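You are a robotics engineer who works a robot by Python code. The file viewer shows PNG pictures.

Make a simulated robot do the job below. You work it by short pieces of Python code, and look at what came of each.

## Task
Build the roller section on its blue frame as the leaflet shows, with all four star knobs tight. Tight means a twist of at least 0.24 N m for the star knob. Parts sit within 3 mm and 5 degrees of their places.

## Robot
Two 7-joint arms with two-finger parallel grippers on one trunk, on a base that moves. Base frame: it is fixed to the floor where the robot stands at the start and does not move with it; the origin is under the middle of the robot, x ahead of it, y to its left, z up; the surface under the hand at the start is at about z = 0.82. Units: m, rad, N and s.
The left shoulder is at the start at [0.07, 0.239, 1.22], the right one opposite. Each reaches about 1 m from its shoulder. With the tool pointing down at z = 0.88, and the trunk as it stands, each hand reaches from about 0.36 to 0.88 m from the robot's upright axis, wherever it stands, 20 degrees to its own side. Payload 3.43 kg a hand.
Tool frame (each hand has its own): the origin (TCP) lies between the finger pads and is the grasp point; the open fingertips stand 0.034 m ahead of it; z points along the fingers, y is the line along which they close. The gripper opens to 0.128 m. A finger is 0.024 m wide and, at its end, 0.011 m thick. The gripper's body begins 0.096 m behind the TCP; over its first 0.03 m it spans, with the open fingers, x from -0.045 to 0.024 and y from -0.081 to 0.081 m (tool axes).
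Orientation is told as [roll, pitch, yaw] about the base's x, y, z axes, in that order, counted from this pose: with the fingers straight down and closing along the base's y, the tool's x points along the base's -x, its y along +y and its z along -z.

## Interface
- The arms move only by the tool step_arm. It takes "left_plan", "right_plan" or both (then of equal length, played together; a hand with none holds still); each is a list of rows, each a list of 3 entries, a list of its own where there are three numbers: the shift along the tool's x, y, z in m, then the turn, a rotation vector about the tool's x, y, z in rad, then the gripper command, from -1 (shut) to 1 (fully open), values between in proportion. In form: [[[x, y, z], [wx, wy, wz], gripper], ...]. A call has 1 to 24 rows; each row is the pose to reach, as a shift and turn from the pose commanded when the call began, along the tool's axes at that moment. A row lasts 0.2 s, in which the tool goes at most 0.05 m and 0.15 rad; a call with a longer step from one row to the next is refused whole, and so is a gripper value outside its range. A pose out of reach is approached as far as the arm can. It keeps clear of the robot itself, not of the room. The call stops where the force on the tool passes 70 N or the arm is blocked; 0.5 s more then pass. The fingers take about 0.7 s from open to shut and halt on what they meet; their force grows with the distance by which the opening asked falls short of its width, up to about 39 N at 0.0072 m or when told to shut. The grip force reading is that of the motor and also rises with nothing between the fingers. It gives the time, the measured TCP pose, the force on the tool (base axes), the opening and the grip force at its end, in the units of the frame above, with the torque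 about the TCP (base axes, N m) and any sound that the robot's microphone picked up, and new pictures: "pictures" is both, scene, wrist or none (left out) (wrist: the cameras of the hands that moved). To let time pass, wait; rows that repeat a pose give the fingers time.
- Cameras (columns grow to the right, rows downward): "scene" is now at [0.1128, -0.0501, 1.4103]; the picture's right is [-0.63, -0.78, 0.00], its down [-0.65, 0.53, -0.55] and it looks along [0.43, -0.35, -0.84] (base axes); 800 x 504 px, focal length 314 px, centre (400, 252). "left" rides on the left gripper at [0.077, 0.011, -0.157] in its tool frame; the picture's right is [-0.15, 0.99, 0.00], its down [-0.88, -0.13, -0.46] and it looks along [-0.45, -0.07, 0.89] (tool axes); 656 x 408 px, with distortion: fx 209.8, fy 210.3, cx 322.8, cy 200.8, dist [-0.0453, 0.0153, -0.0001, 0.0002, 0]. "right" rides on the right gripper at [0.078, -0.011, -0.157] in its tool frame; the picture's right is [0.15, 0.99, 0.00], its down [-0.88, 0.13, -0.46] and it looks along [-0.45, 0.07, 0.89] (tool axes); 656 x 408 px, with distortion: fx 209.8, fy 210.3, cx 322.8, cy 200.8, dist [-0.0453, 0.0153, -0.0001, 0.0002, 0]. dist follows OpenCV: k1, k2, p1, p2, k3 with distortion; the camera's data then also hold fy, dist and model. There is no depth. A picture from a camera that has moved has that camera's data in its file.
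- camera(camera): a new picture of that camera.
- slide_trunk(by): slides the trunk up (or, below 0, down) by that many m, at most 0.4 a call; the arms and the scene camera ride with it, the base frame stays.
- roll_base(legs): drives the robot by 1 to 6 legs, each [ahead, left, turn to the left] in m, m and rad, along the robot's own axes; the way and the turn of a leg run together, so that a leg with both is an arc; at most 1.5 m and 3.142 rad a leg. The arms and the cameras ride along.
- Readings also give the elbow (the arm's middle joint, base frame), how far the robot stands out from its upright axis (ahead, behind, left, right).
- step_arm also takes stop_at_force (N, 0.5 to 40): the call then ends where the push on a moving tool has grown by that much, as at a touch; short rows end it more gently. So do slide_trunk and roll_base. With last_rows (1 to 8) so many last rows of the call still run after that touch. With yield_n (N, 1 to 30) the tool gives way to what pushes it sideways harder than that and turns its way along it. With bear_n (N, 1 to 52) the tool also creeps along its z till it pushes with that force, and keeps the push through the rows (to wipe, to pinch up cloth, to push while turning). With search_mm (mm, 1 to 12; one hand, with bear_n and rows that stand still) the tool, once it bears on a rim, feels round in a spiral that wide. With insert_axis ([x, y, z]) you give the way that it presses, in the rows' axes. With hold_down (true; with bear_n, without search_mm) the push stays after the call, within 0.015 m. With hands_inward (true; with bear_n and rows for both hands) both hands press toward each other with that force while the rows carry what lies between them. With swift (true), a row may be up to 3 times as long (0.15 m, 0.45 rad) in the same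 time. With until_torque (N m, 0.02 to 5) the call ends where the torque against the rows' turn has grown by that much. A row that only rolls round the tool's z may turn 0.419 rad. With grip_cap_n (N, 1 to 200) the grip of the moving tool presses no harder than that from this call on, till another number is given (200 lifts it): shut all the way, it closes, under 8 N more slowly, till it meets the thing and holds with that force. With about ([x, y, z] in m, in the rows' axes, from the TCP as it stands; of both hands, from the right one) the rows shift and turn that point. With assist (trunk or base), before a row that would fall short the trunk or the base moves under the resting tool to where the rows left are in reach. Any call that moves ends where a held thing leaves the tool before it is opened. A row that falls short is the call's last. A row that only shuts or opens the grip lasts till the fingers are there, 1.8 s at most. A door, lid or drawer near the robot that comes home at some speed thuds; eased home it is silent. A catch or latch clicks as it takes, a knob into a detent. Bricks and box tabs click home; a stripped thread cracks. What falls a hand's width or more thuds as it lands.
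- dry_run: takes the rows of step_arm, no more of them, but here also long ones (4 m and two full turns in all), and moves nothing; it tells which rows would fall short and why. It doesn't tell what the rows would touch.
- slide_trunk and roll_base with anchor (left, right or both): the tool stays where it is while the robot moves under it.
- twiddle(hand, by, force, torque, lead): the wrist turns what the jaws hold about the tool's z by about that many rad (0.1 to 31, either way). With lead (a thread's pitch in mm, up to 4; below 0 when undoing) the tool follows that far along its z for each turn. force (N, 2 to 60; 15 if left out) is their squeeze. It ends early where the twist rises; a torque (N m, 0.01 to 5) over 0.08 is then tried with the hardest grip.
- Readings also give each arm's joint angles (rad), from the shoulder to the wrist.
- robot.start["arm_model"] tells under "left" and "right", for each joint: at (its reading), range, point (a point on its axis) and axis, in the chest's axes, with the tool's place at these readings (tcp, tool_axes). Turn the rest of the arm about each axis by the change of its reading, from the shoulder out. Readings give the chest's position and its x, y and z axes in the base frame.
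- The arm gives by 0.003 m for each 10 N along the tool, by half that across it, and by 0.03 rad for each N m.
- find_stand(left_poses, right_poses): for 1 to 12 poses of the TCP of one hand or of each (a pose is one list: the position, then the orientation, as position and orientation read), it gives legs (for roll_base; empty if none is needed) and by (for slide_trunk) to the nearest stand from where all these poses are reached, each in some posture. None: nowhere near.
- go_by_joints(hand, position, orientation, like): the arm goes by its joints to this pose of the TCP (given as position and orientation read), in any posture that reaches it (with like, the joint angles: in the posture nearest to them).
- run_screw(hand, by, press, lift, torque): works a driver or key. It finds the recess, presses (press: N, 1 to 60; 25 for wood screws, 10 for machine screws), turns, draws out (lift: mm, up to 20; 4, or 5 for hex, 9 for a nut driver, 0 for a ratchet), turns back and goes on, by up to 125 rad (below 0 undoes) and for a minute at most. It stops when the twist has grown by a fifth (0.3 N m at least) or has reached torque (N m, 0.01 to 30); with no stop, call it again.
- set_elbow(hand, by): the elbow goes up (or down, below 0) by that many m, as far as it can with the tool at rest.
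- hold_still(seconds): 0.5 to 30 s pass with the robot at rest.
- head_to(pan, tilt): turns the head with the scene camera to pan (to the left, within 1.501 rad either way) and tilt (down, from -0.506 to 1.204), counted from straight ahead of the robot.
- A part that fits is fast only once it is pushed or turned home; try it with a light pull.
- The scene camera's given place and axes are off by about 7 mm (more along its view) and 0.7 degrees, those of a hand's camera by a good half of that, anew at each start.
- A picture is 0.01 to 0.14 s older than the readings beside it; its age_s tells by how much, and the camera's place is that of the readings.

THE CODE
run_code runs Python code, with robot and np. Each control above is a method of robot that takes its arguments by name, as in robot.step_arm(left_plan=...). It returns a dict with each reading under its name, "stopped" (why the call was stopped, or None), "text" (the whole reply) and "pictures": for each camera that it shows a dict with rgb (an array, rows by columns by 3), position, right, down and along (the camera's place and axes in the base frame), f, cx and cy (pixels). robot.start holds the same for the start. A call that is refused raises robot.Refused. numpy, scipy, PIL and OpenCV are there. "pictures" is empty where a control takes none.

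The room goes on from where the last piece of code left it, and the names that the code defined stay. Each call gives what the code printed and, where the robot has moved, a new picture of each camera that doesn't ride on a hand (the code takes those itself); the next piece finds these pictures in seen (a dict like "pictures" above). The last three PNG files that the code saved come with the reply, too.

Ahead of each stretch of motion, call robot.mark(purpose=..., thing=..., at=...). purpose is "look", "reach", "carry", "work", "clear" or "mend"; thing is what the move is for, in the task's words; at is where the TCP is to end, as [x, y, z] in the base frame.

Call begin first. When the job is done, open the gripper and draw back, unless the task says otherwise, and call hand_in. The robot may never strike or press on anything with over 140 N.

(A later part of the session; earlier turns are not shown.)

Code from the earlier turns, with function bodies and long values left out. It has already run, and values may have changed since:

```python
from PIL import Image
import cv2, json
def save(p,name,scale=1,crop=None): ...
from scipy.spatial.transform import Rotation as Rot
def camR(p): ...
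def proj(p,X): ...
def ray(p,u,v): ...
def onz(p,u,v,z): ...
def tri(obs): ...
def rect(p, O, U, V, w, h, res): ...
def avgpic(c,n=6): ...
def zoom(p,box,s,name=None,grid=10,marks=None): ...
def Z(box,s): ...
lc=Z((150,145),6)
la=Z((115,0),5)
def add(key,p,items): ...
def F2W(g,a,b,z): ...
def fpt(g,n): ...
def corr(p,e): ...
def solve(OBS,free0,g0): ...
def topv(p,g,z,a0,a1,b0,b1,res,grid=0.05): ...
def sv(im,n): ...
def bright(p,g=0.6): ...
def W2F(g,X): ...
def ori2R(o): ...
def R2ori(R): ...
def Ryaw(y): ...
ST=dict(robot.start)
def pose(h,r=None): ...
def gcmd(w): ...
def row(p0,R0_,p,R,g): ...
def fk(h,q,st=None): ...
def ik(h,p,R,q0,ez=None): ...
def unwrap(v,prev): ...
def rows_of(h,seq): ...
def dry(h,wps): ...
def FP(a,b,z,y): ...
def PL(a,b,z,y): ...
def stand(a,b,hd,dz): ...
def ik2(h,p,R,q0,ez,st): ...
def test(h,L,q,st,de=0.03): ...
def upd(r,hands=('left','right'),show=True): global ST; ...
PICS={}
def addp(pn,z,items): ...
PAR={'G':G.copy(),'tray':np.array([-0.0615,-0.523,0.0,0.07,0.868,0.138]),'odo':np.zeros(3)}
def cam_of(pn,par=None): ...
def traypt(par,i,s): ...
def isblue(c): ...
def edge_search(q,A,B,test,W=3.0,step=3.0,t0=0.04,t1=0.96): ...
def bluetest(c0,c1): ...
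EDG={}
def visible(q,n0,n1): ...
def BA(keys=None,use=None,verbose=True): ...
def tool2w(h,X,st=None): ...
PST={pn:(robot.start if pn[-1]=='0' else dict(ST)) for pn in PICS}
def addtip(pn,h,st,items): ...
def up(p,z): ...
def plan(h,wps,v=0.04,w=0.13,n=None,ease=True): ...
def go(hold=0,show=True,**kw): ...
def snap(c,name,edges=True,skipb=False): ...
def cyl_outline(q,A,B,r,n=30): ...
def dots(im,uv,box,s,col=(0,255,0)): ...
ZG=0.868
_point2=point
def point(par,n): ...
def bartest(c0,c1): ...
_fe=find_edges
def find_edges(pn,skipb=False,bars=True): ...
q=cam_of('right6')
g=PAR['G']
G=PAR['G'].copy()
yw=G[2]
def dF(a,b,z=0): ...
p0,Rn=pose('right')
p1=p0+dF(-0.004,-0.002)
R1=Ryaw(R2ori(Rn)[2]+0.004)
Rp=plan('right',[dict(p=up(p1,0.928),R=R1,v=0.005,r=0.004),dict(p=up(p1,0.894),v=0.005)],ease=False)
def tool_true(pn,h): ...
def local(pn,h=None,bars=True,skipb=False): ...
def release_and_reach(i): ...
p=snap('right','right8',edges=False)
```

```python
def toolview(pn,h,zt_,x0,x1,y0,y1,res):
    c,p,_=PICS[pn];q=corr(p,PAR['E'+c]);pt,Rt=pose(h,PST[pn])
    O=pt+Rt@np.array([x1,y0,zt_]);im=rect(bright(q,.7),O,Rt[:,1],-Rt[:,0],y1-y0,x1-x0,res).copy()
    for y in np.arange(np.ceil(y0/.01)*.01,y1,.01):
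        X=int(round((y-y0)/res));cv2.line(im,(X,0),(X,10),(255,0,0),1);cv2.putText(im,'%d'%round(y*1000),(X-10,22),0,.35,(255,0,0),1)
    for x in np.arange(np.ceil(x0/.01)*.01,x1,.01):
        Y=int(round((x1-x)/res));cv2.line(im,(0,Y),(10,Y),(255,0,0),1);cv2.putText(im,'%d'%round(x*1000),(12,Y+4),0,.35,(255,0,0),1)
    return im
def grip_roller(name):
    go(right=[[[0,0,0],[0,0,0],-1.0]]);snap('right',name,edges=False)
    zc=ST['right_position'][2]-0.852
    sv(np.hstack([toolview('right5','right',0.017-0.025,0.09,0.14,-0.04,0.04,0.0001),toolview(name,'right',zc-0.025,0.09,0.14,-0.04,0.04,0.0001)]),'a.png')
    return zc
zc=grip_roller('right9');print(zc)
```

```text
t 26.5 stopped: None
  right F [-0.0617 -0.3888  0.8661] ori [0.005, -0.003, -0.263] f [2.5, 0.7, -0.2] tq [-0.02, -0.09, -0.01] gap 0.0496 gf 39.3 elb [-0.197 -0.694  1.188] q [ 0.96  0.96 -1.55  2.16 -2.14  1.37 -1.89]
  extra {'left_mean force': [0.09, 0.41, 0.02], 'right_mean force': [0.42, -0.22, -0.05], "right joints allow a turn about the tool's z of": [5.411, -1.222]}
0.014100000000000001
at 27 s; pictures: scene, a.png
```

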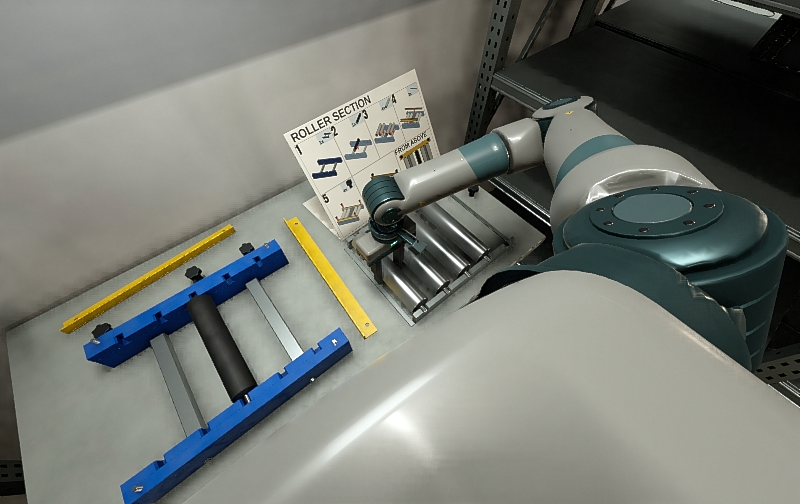

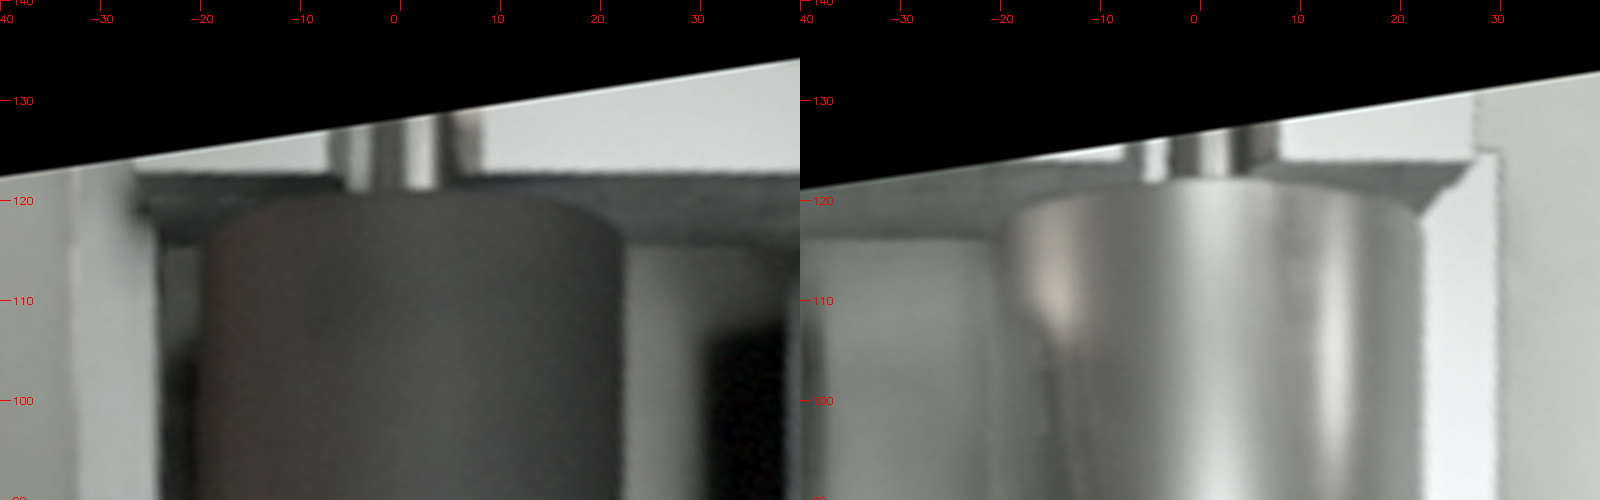

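```python
def carry_roller(k,zc,name,da=0.0):
    p0,_=pose('right');b=k*0.075-0.0012;zs=0.882+zc
    robot.mark(purpose='carry',thing='steel roller',at=F2W(G,da,b,zs).tolist())
    W=[dict(p=up(p0,0.975),r=0.06,v=0.03),dict(p=F2W(G,da,b,0.975),R=Ryaw(yw+0.002),r=0.03,v=0.048),dict(p=F2W(G,da,b,zs+0.036),v=0.025)]
    Rp=plan('right',W);print(len(Rp))
    t=robot.dry_run(right_plan=Rp)['text'];print(t)
    if 'every row' not in t: return
    go(right=Rp);p=snap('right',name,edges=False);save(p,'r.png',2)
    pt,Rt=local(name,'right');q=cam_of(name);g=PAR['G']
    sv(np.vstack([topv(bright(q,.7),g,g[3]+g[4],-0.165,-0.105,b-0.12,b+0.18,0.00025,0.01),topv(bright(q,.7),g,pt[2]-zc,-0.15,0.03,b-0.12,b+0.18,0.00025,0.01)]),'a.png')
carry_roller(2,zc,'right10')
```

```text
18
every row is in reach
t 31.2 stopped: None
  right F [-0.0016  0.1492  0.9295] ori [0.004, -0.001, -0.263] f [0.8, -0.3, -6.3] tq [0.03, -0.02, -0.03] gap 0.0496 gf 38.6 elb [-0.053 -0.188  1.185] q [ 1.17 -0.33 -1.56  1.19 -1.98  1.56 -1.62]
  extra {"right joints allow a turn about the tool's z of": [1.92, -1.396]}
right10 pts 0  edges 204 0.25 [ 0.251  -1.4806  1.2062  5.8651  0.6469  2.2583]
tool in frame [-0.0014  0.1493  0.9282] ori [ 0.0033 -0.007   0.0027]
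at 31 s; pictures: scene, r.png, a.png
```

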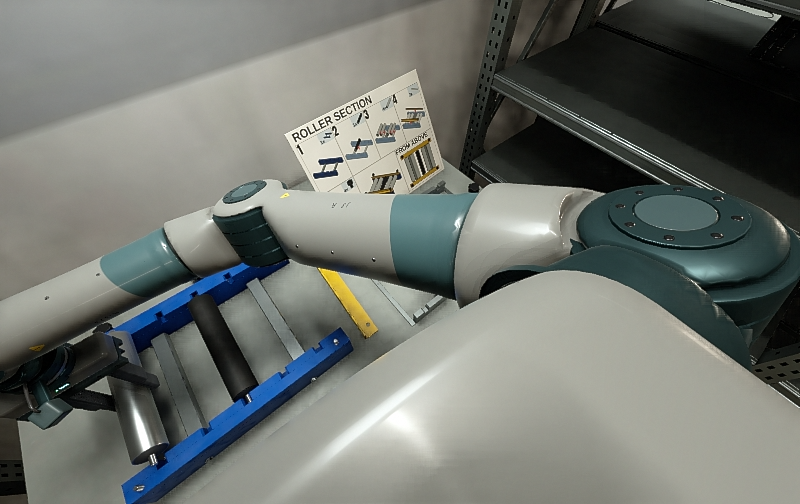

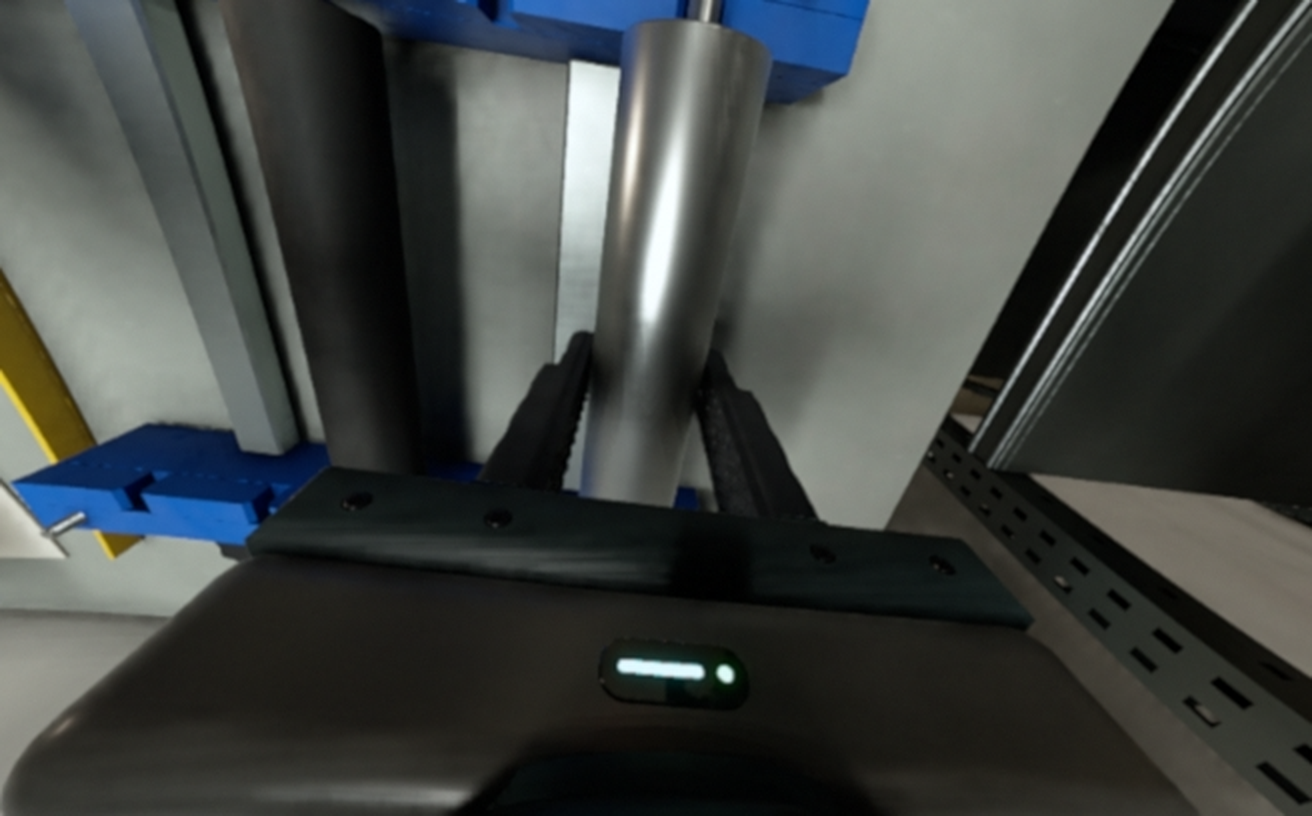

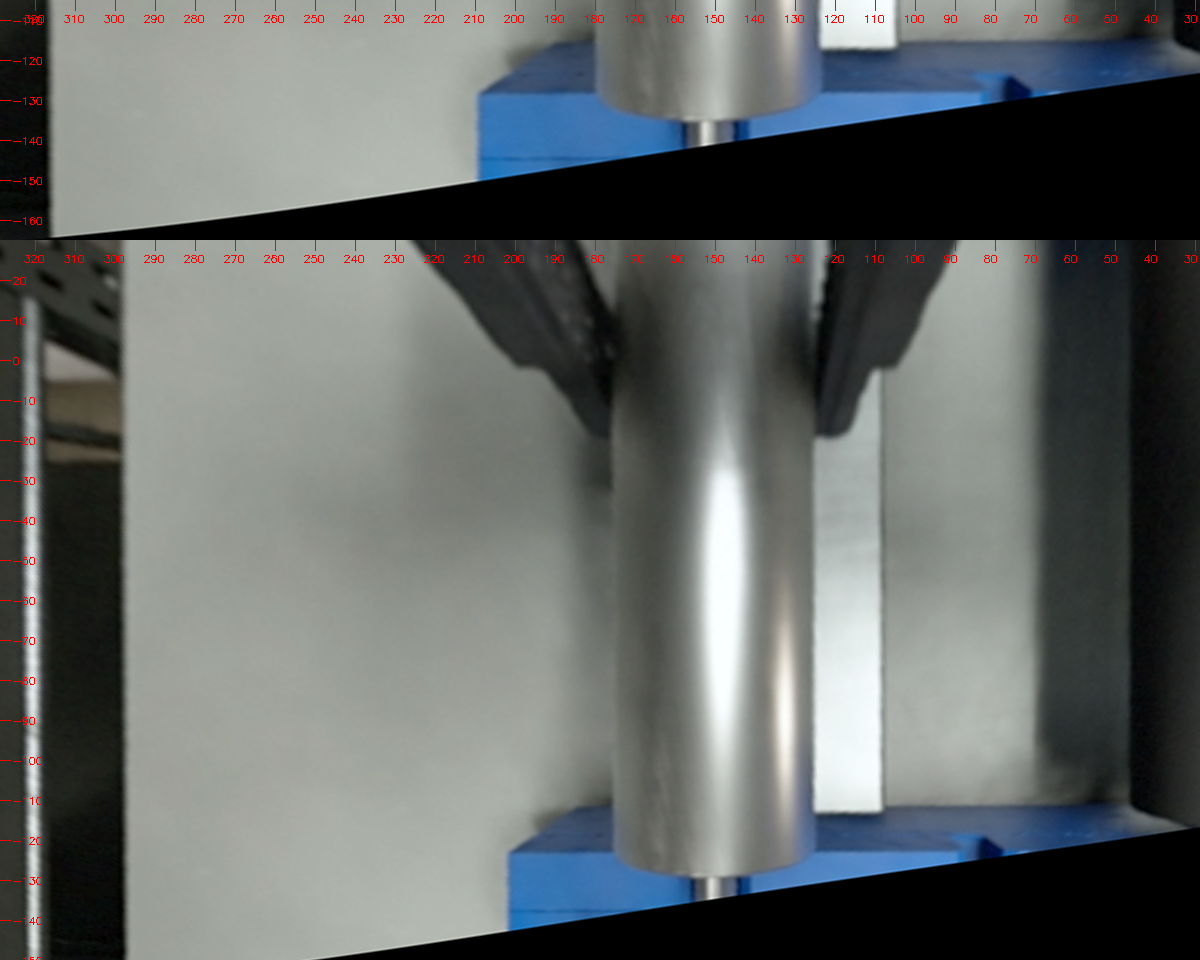

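```python
def seat(zc,da,db,dyaw=0.0):
    p0,Rn=pose('right');p1=p0+dF(da,db);R1=Rot.from_euler('z',dyaw).as_matrix()@Rn;zs=0.882+zc
    Rp=plan('right',[dict(p=up(p1,zs+0.024),R=R1,v=0.005,r=0.004),dict(p=up(p1,zs-0.005),v=0.005)],ease=False)
    r=go(right=Rp,stop_at_force=7);e=ST['right_position'][2]-zs;print('depth err',e)
    return abs(e)<0.0025 and np.abs(ST['right_ft_torque']).max()<0.25
if seat(zc,0.001,-0.0002):
    release_and_reach(2);p=snap('right','right11',edges=False);save(p,'r.png',2)
```

```text
t 33.9 stopped: stopped in row 8 (right hand): the force on the tool changed by as much as was asked; the commanded pose now lies on the row's line, as far along as the tool got
  right F [0.0009 0.1482 0.8937] ori [-0.002, -0.001, -0.264] f [1.9, 1.5, -4.6] tq [-0.01, -0.05, -0.03] gap 0.0496 gf 39.2 elb [-0.064 -0.184  1.167] q [ 1.11 -0.34 -1.58  1.13 -2.03  1.52 -1.66]
  extra {"right joints allow a turn about the tool's z of": [1.571, -1.396], 'stopped in row 8 (right hand)': "the force on the tool changed by as much as was asked; the commanded pose now lies on the row's line, as far along as the tool got"}
depth err -0.0023999999999999577
21
t 40.2 stopped: None
  right F [-0.0628 -0.4598  0.8681] ori [-0.002, 0.0, -0.264] f [-0.5, 0.2, 0.6] tq [-0.02, -0.01, 0.04] gap 0.0615 gf 0.2 elb [-0.239 -0.725  1.218] q [ 0.97  1.11 -1.56  2.13 -2.1   1.28 -2.05]
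  extra {"right joints allow a turn about the tool's z of": [5.585, -1.047]}
err [0.0002 0.0007 0.0001]
at 40 s; pictures: scene, r.png
```

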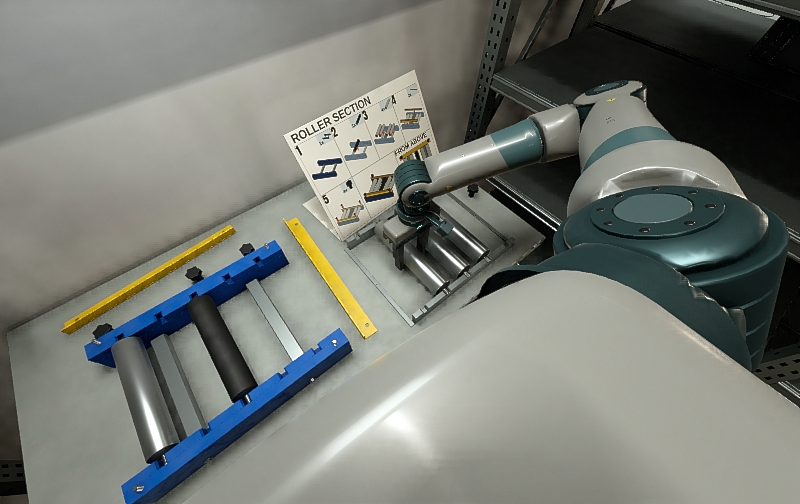

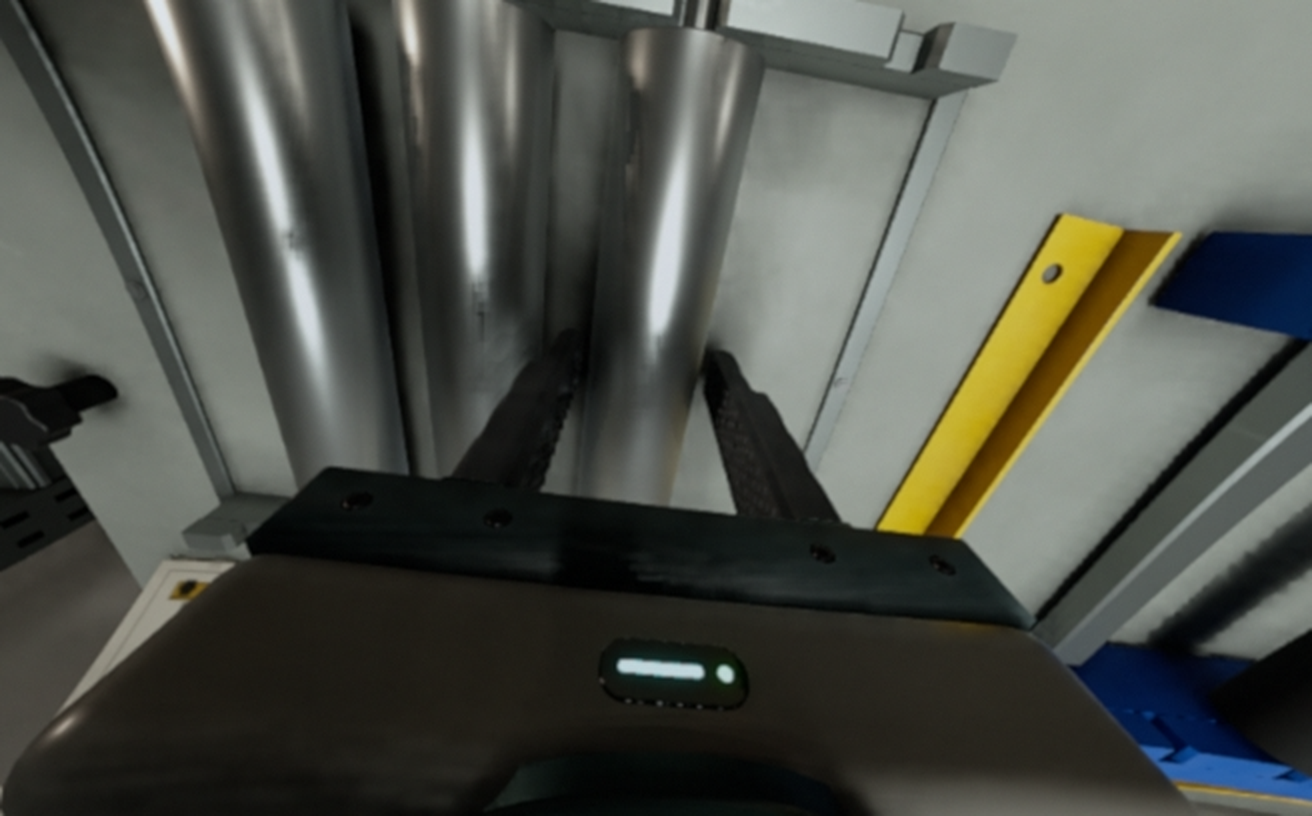

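```python
zc=grip_roller('right12');Image.open('a.png').save('b.png')
carry_roller(1,zc,'right13',da=-0.0005)
```

```text
t 41.2 stopped: None
  right F [-0.0631 -0.4601  0.8679] ori [-0.002, 0.0, -0.264] f [-1.3, -0.6, 0.7] tq [-0.06, -0.08, -0.04] gap 0.0496 gf 39.3 elb [-0.239 -0.725  1.218] q [ 0.97  1.11 -1.56  2.13 -2.09  1.28 -2.05]
  extra {'left_mean force': [0.2, -0.32, -0.04], 'right_mean force': [-0.87, -0.52, 0.12], "right joints allow a turn about the tool's z of": [5.585, -1.047]}
17
every row is in reach
t 46.0 stopped: None
  right F [-0.0003  0.0719  0.9377] ori [0.003, -0.001, -0.262] f [-0.1, 0.7, -5.6] tq [0.02, 0.02, -0.03] gap 0.0496 gf 38.9 elb [-0.033 -0.268  1.181] q [ 1.17 -0.14 -1.55  1.46 -1.98  1.6  -1.56]
  extra {"right joints allow a turn about the tool's z of": [4.887, -1.396]}
right13 pts 0  edges 159 0.18 [ 0.2455 -0.0189  0.718   6.7168  1.7007  0.9226]
tool in frame [0.0011 0.0721 0.9376] ori [ 0.0021 -0.0079  0.002 ]
at 46 s; pictures: scene, b.png, r.png, a.png
```

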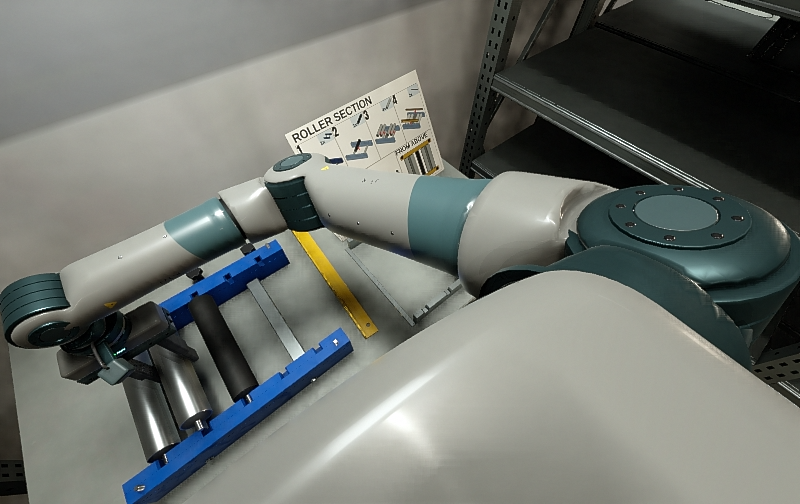

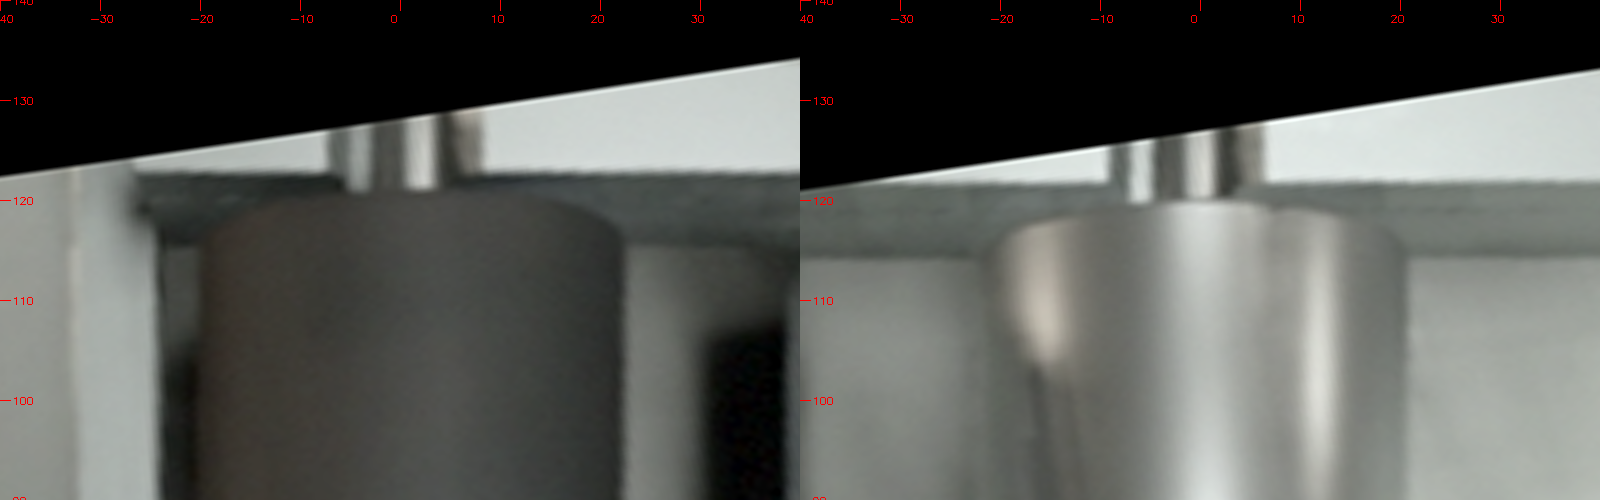

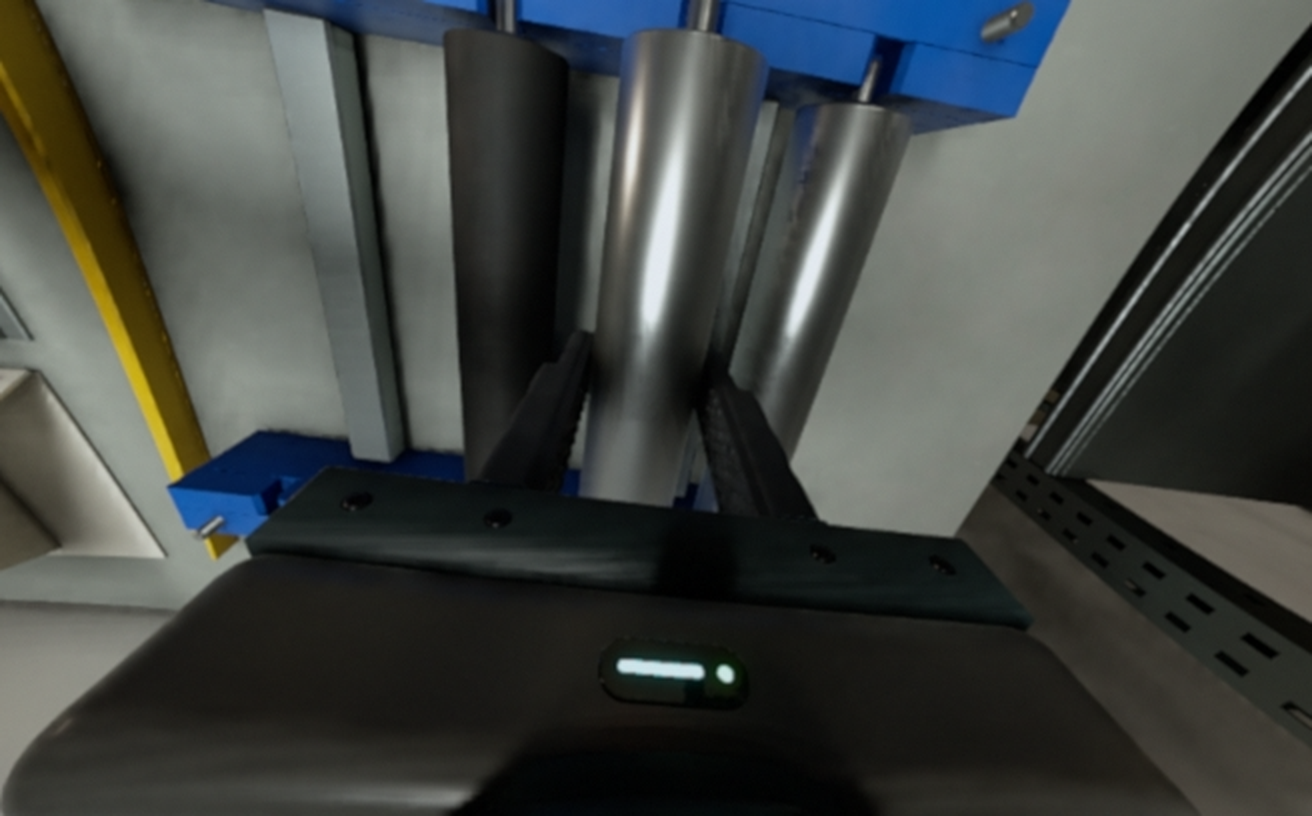

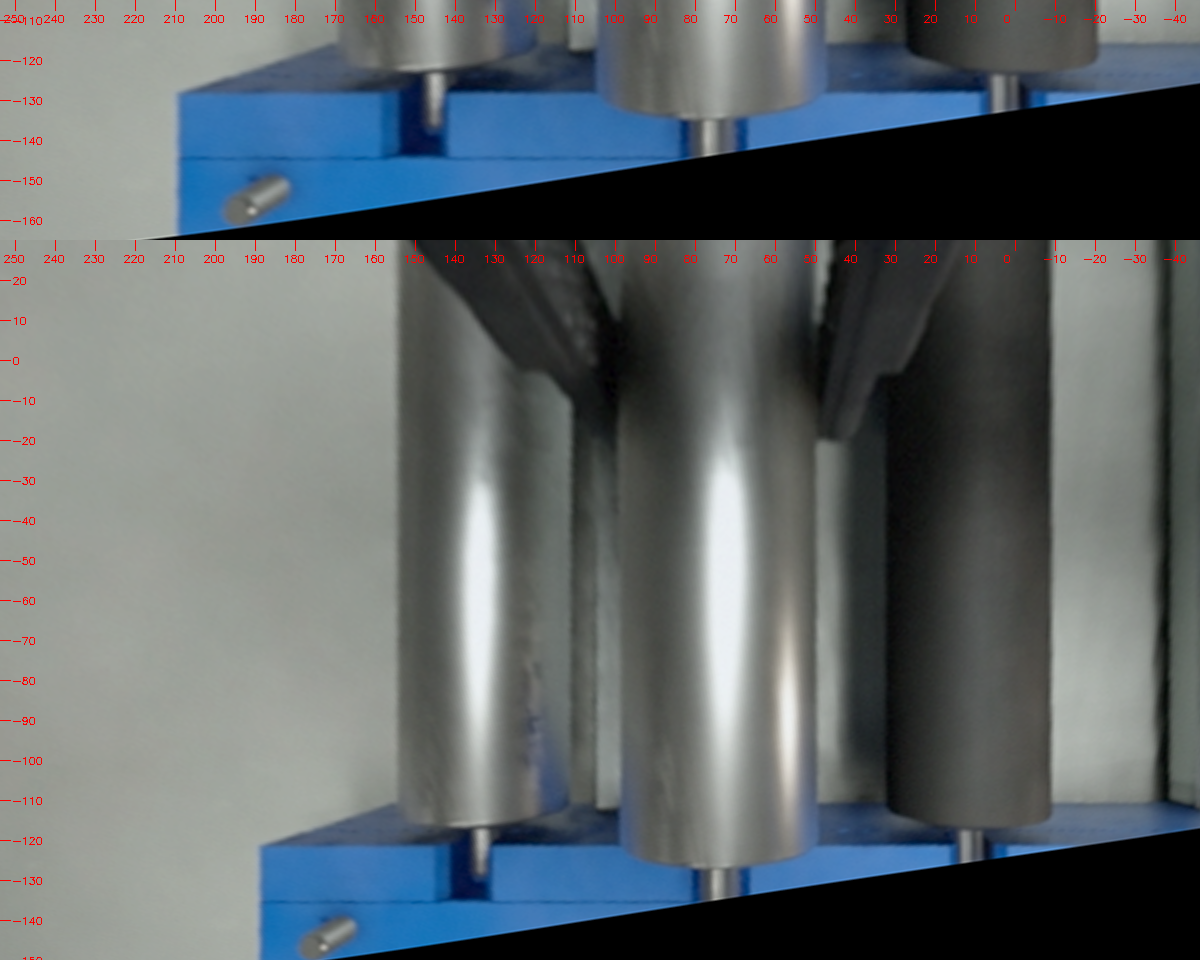

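```python
if seat(zc,-0.001,0.0008):
    release_and_reach(3);p=snap('right','right14',edges=False);save(p,'r.png',2)
```

```text
t 48.6 stopped: stopped in row 9 (right hand): the force on the tool changed by as much as was asked; the commanded pose now lies on the row's line, as far along as the tool got
  right F [-0.0007  0.0736  0.897 ] ori [0.001, -0.001, -0.264] f [0.6, 0.5, -5.1] tq [0.04, 0.1, -0.13] gap 0.0496 gf 39.4 elb [-0.037 -0.267  1.161] q [ 1.13 -0.14 -1.6   1.41 -2.02  1.53 -1.58]
  extra {"right joints allow a turn about the tool's z of": [3.316, -1.396], 'stopped in row 9 (right hand)': "the force on the tool changed by as much as was asked; the commanded pose now lies on the row's line, as far along as the tool got"}
depth err -0.0009000000000000119
21
t 54.7 stopped: None
  right F [-0.0605 -0.5312  0.8664] ori [0.001, 0.001, -0.264] f [-0.7, -0.1, 0.7] tq [-0.03, -0.05, 0.02] gap 0.0616 gf 0.0 elb [-0.279 -0.753  1.246] q [ 0.99  1.24 -1.58  2.05 -2.02  1.17 -2.24]
  extra {"right joints allow a turn about the tool's z of": [5.411, -0.698]}
err [ 0.0024  0.0013 -0.0016]
at 55 s; pictures: scene, r.png
```

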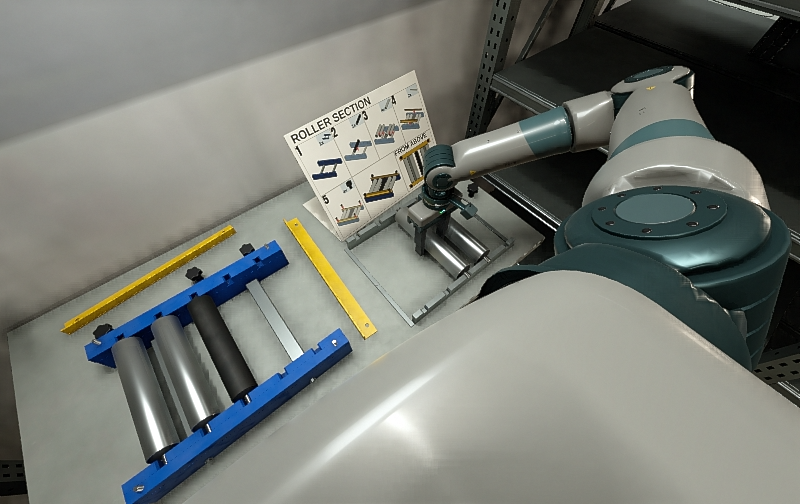

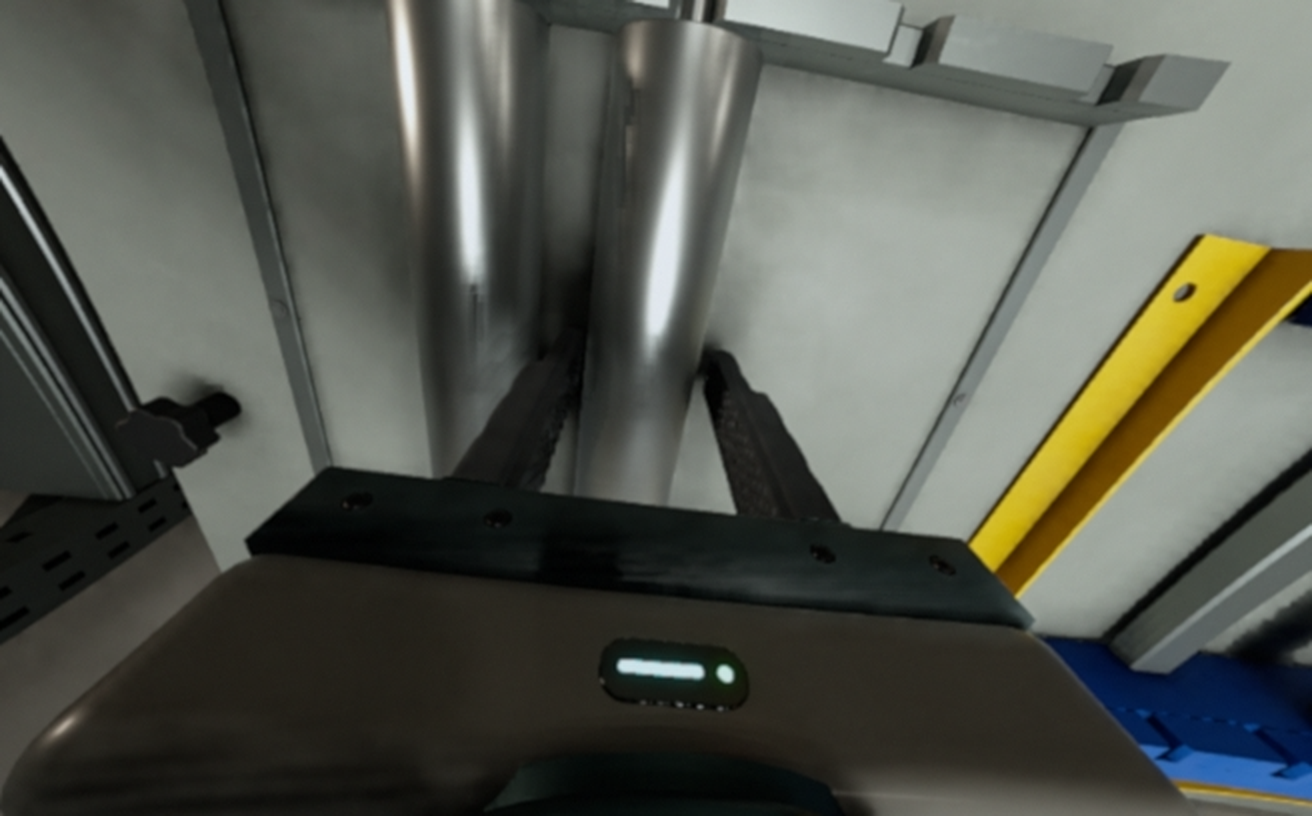

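```python
zc=grip_roller('right15');Image.open('a.png').save('b.png')
carry_roller(-1,zc,'right16',da=0.0012)
```

```text
t 55.7 stopped: None
  right F [-0.0616 -0.5334  0.8673] ori [0.0, 0.003, -0.263] f [-0.3, -4.1, 0.9] tq [-0.08, -0.03, -0.01] gap 0.0497 gf 39.1 elb [-0.279 -0.753  1.246] q [ 0.99  1.24 -1.58  2.05 -2.02  1.17 -2.24]
  extra {'left_mean force': [-0.07, -0.02, 0.27], 'right_mean force': [-0.8, -3.14, 0.67], "right joints allow a turn about the tool's z of": [5.411, -0.698]}
16
every row is in reach
t 60.4 stopped: None
  right F [ 0.0015 -0.0745  0.9354] ori [0.005, -0.007, -0.26] f [-1.0, -0.3, -6.2] tq [-0.02, 0.02, -0.01] gap 0.0497 gf 39.1 elb [-0.028 -0.414  1.175] q [ 1.17  0.21 -1.56  1.82 -1.98  1.6  -1.55]
  extra {"right joints allow a turn about the tool's z of": [4.712, -1.571]}
right16 pts 0  edges 213 0.33 [-0.0176  0.5472  0.229   1.581   2.7099 -1.0359]
tool in frame [ 0.0024 -0.0748  0.9356] ori [ 0.0033 -0.0088  0.0018]
at 60 s; pictures: scene, b.png, r.png, a.png
```

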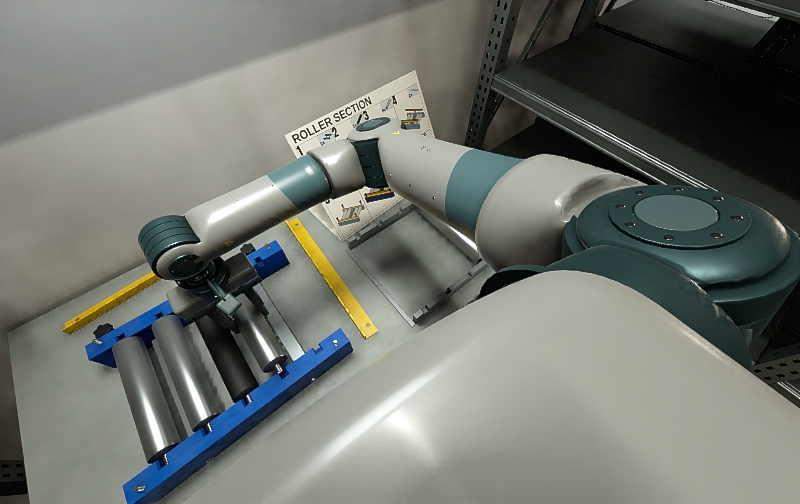

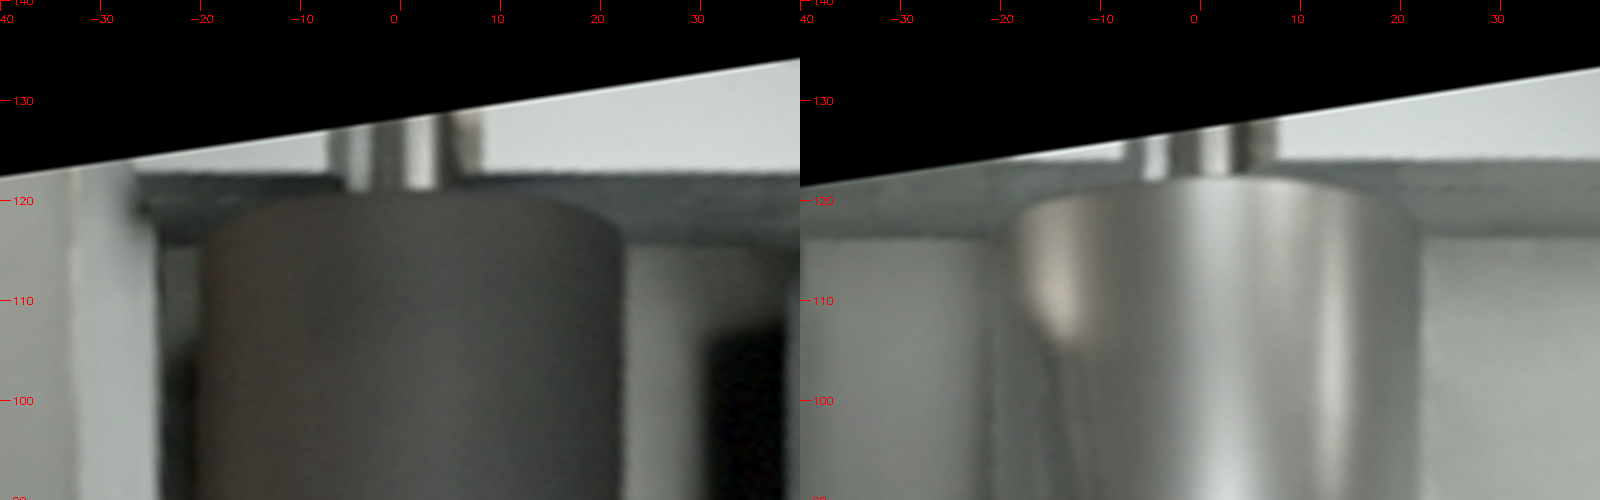

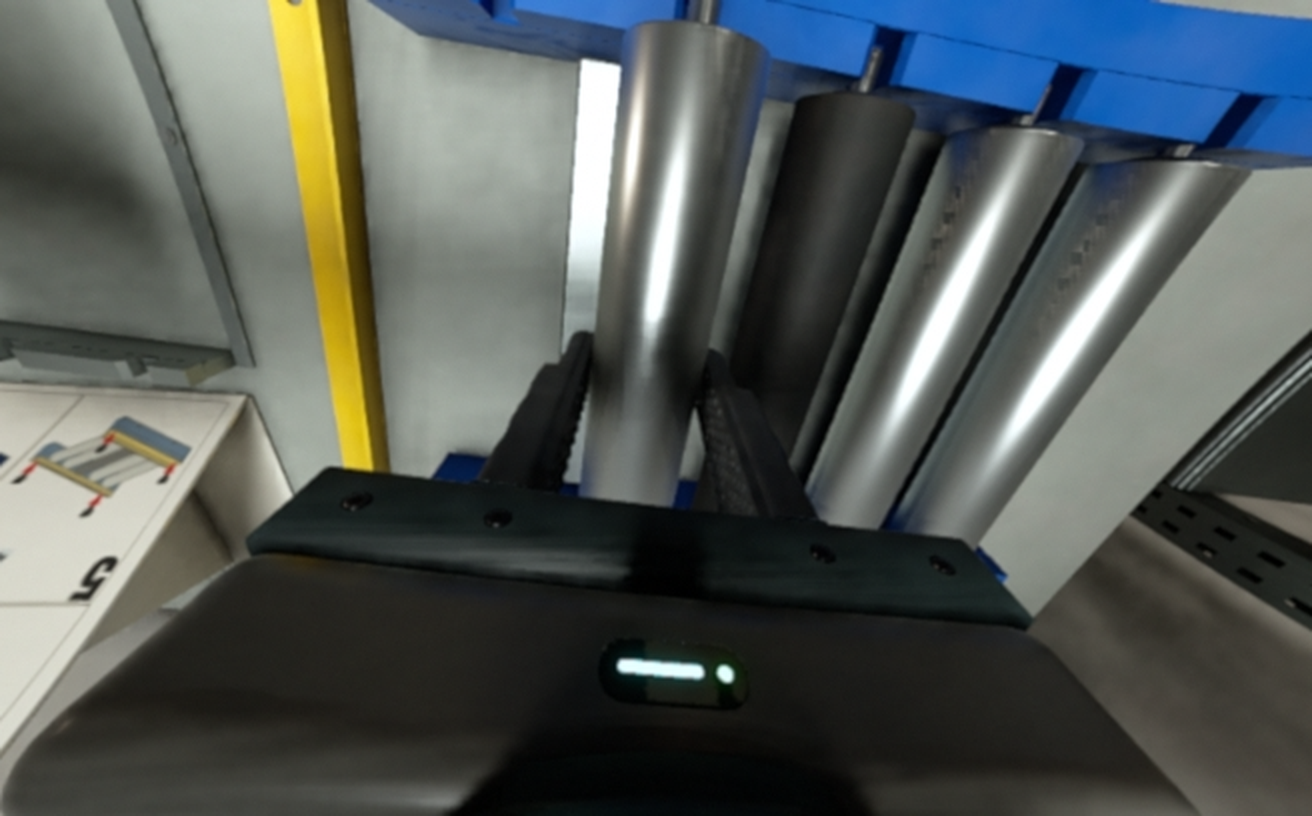

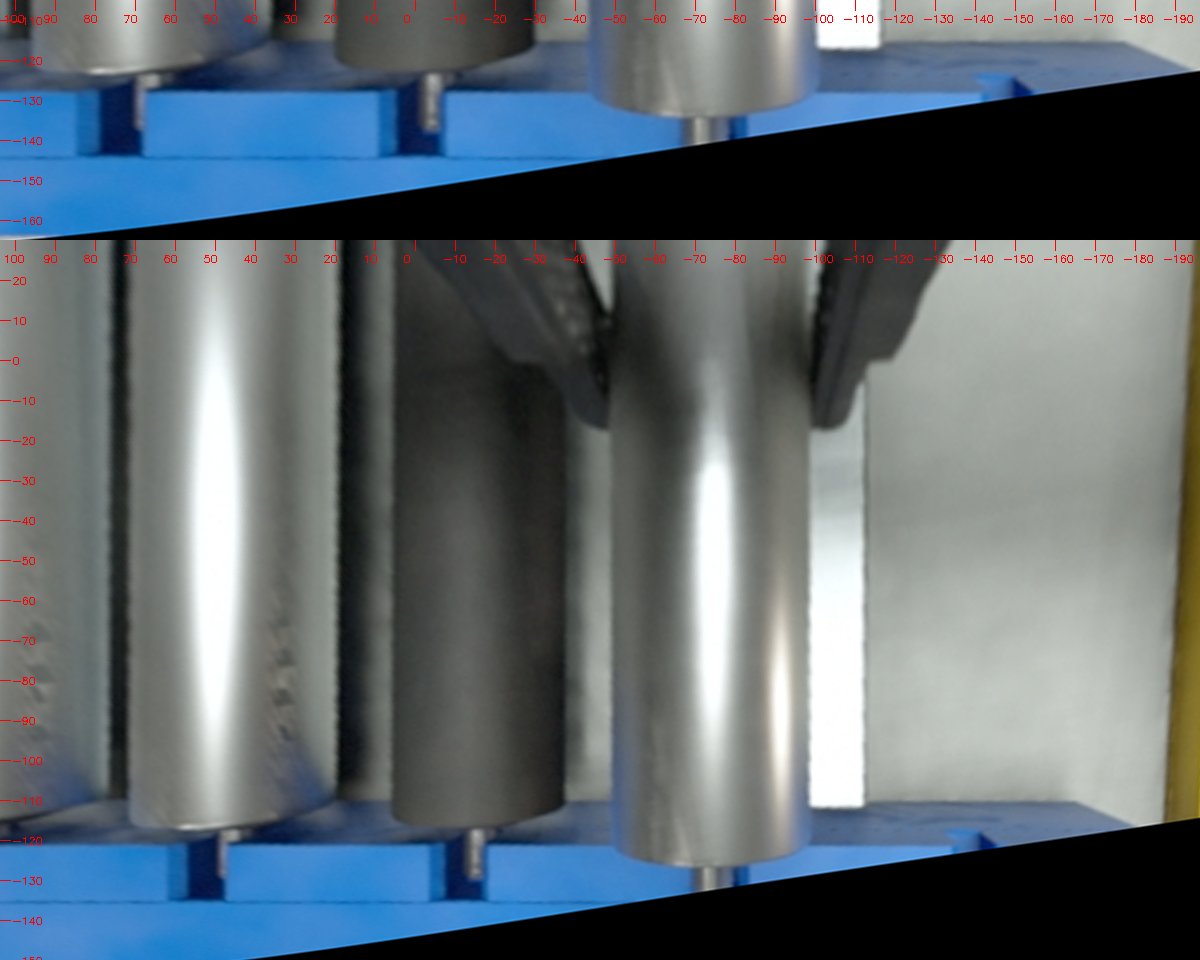

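```python
if seat(zc,-0.001,-0.0015):
    release_and_reach(4);p=snap('right','right17',edges=False);save(p,'r.png',2)
    p0,_=pose('right');dry('right',[(up(p0,0.975),Ryaw(yw)),FP(0,-0.15,0.975,yw),FP(0,-0.15,0.9,yw)])
```

```text
t 63.1 stopped: stopped in row 9 (right hand): the force on the tool changed by as much as was asked; the commanded pose now lies on the row's line, as far along as the tool got
  right F [-0.0006 -0.0763  0.8958] ori [0.005, -0.003, -0.262] f [0.3, -0.4, -5.2] tq [0.07, 0.14, -0.08] gap 0.0497 gf 39.1 elb [-0.034 -0.414  1.157] q [ 1.12  0.21 -1.6   1.77 -2.04  1.54 -1.57]
  extra {"right joints allow a turn about the tool's z of": [4.887, -1.571], 'stopped in row 9 (right hand)': "the force on the tool changed by as much as was asked; the commanded pose now lies on the row's line, as far along as the tool got"}
depth err -0.0014999999999999458
20
t 69.1 stopped: None
  right F [-0.0622 -0.6055  0.8669] ori [-0.003, 0.0, -0.262] f [0.1, -0.1, -0.3] tq [0.0, 0.0, 0.0] gap 0.0616 gf 0.0 elb [-0.312 -0.766  1.274] q [ 1.02  1.34 -1.62  1.94 -1.94  1.08 -2.45]
  extra {"right joints allow a turn about the tool's z of": [5.411, -0.524]}
err [ 0.0006 -0.0011 -0.0011]
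every row is in reach
at 69 s; pictures: scene, r.png
```

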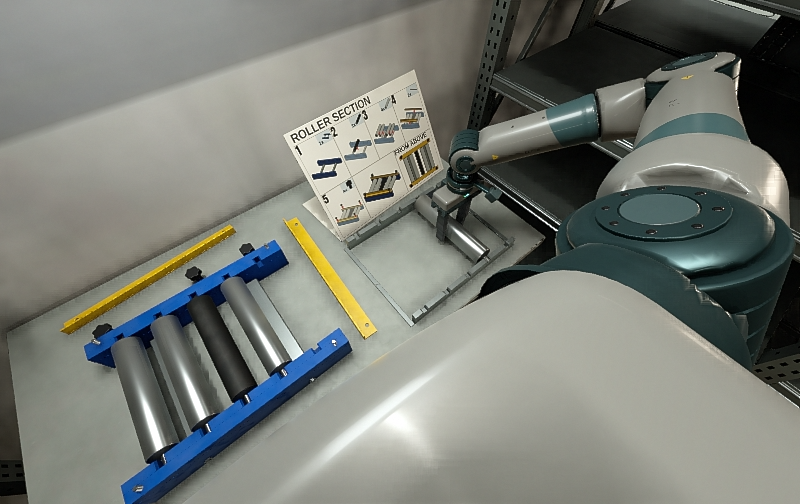

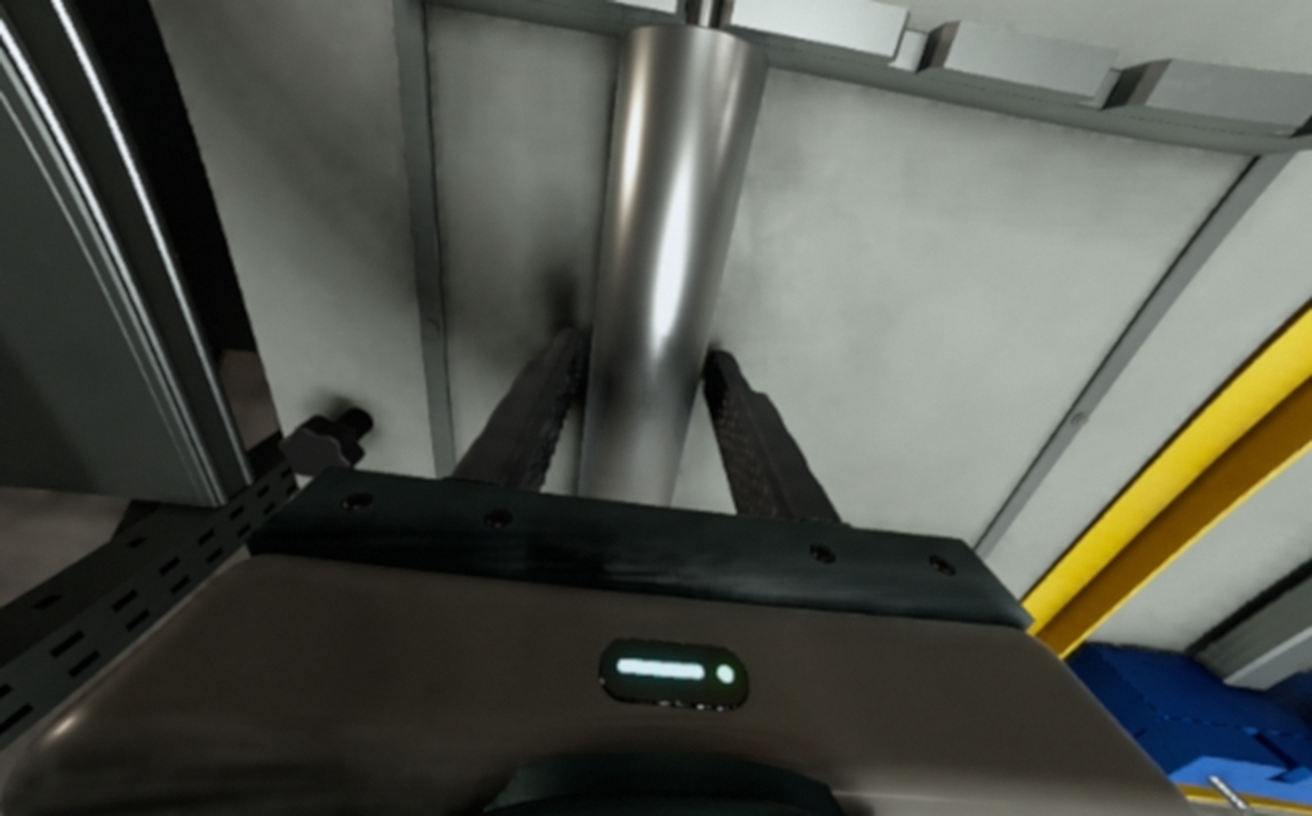

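```python
zc=grip_roller('right18');Image.open('a.png').save('b.png')
carry_roller(-2,zc,'right19',da=0.0)
```

```text
t 70.0 stopped: None
  right F [-0.0623 -0.6057  0.867 ] ori [-0.001, 0.0, -0.262] f [-1.1, 0.2, 0.9] tq [-0.04, -0.03, 0.0] gap 0.0495 gf 38.8 elb [-0.312 -0.766  1.274] q [ 1.02  1.34 -1.62  1.94 -1.93  1.08 -2.45]
  extra {'left_mean force': [0.04, -0.01, 0.34], 'right_mean force': [-0.65, -0.66, 0.31], "right joints allow a turn about the tool's z of": [5.411, -0.524]}
16
every row is in reach
t 74.0 stopped: None
  right F [-0.0007 -0.1482  0.9347] ori [0.002, -0.005, -0.261] f [-0.5, 0.2, -6.8] tq [0.03, -0.01, 0.01] gap 0.0495 gf 39.1 elb [-0.04  -0.486  1.182] q [ 1.17  0.38 -1.56  1.95 -1.98  1.58 -1.58]
  extra {"right joints allow a turn about the tool's z of": [4.887, -1.396]}
right19 pts 0  edges 118 0.3 [ 1.1603  1.5833  1.0457 -0.6464  1.1725 -1.7279]
tool in frame [ 0.0009 -0.147   0.9344] ori [ 0.0017 -0.0044  0.0009]
at 74 s; pictures: scene, b.png, r.png, a.png
```

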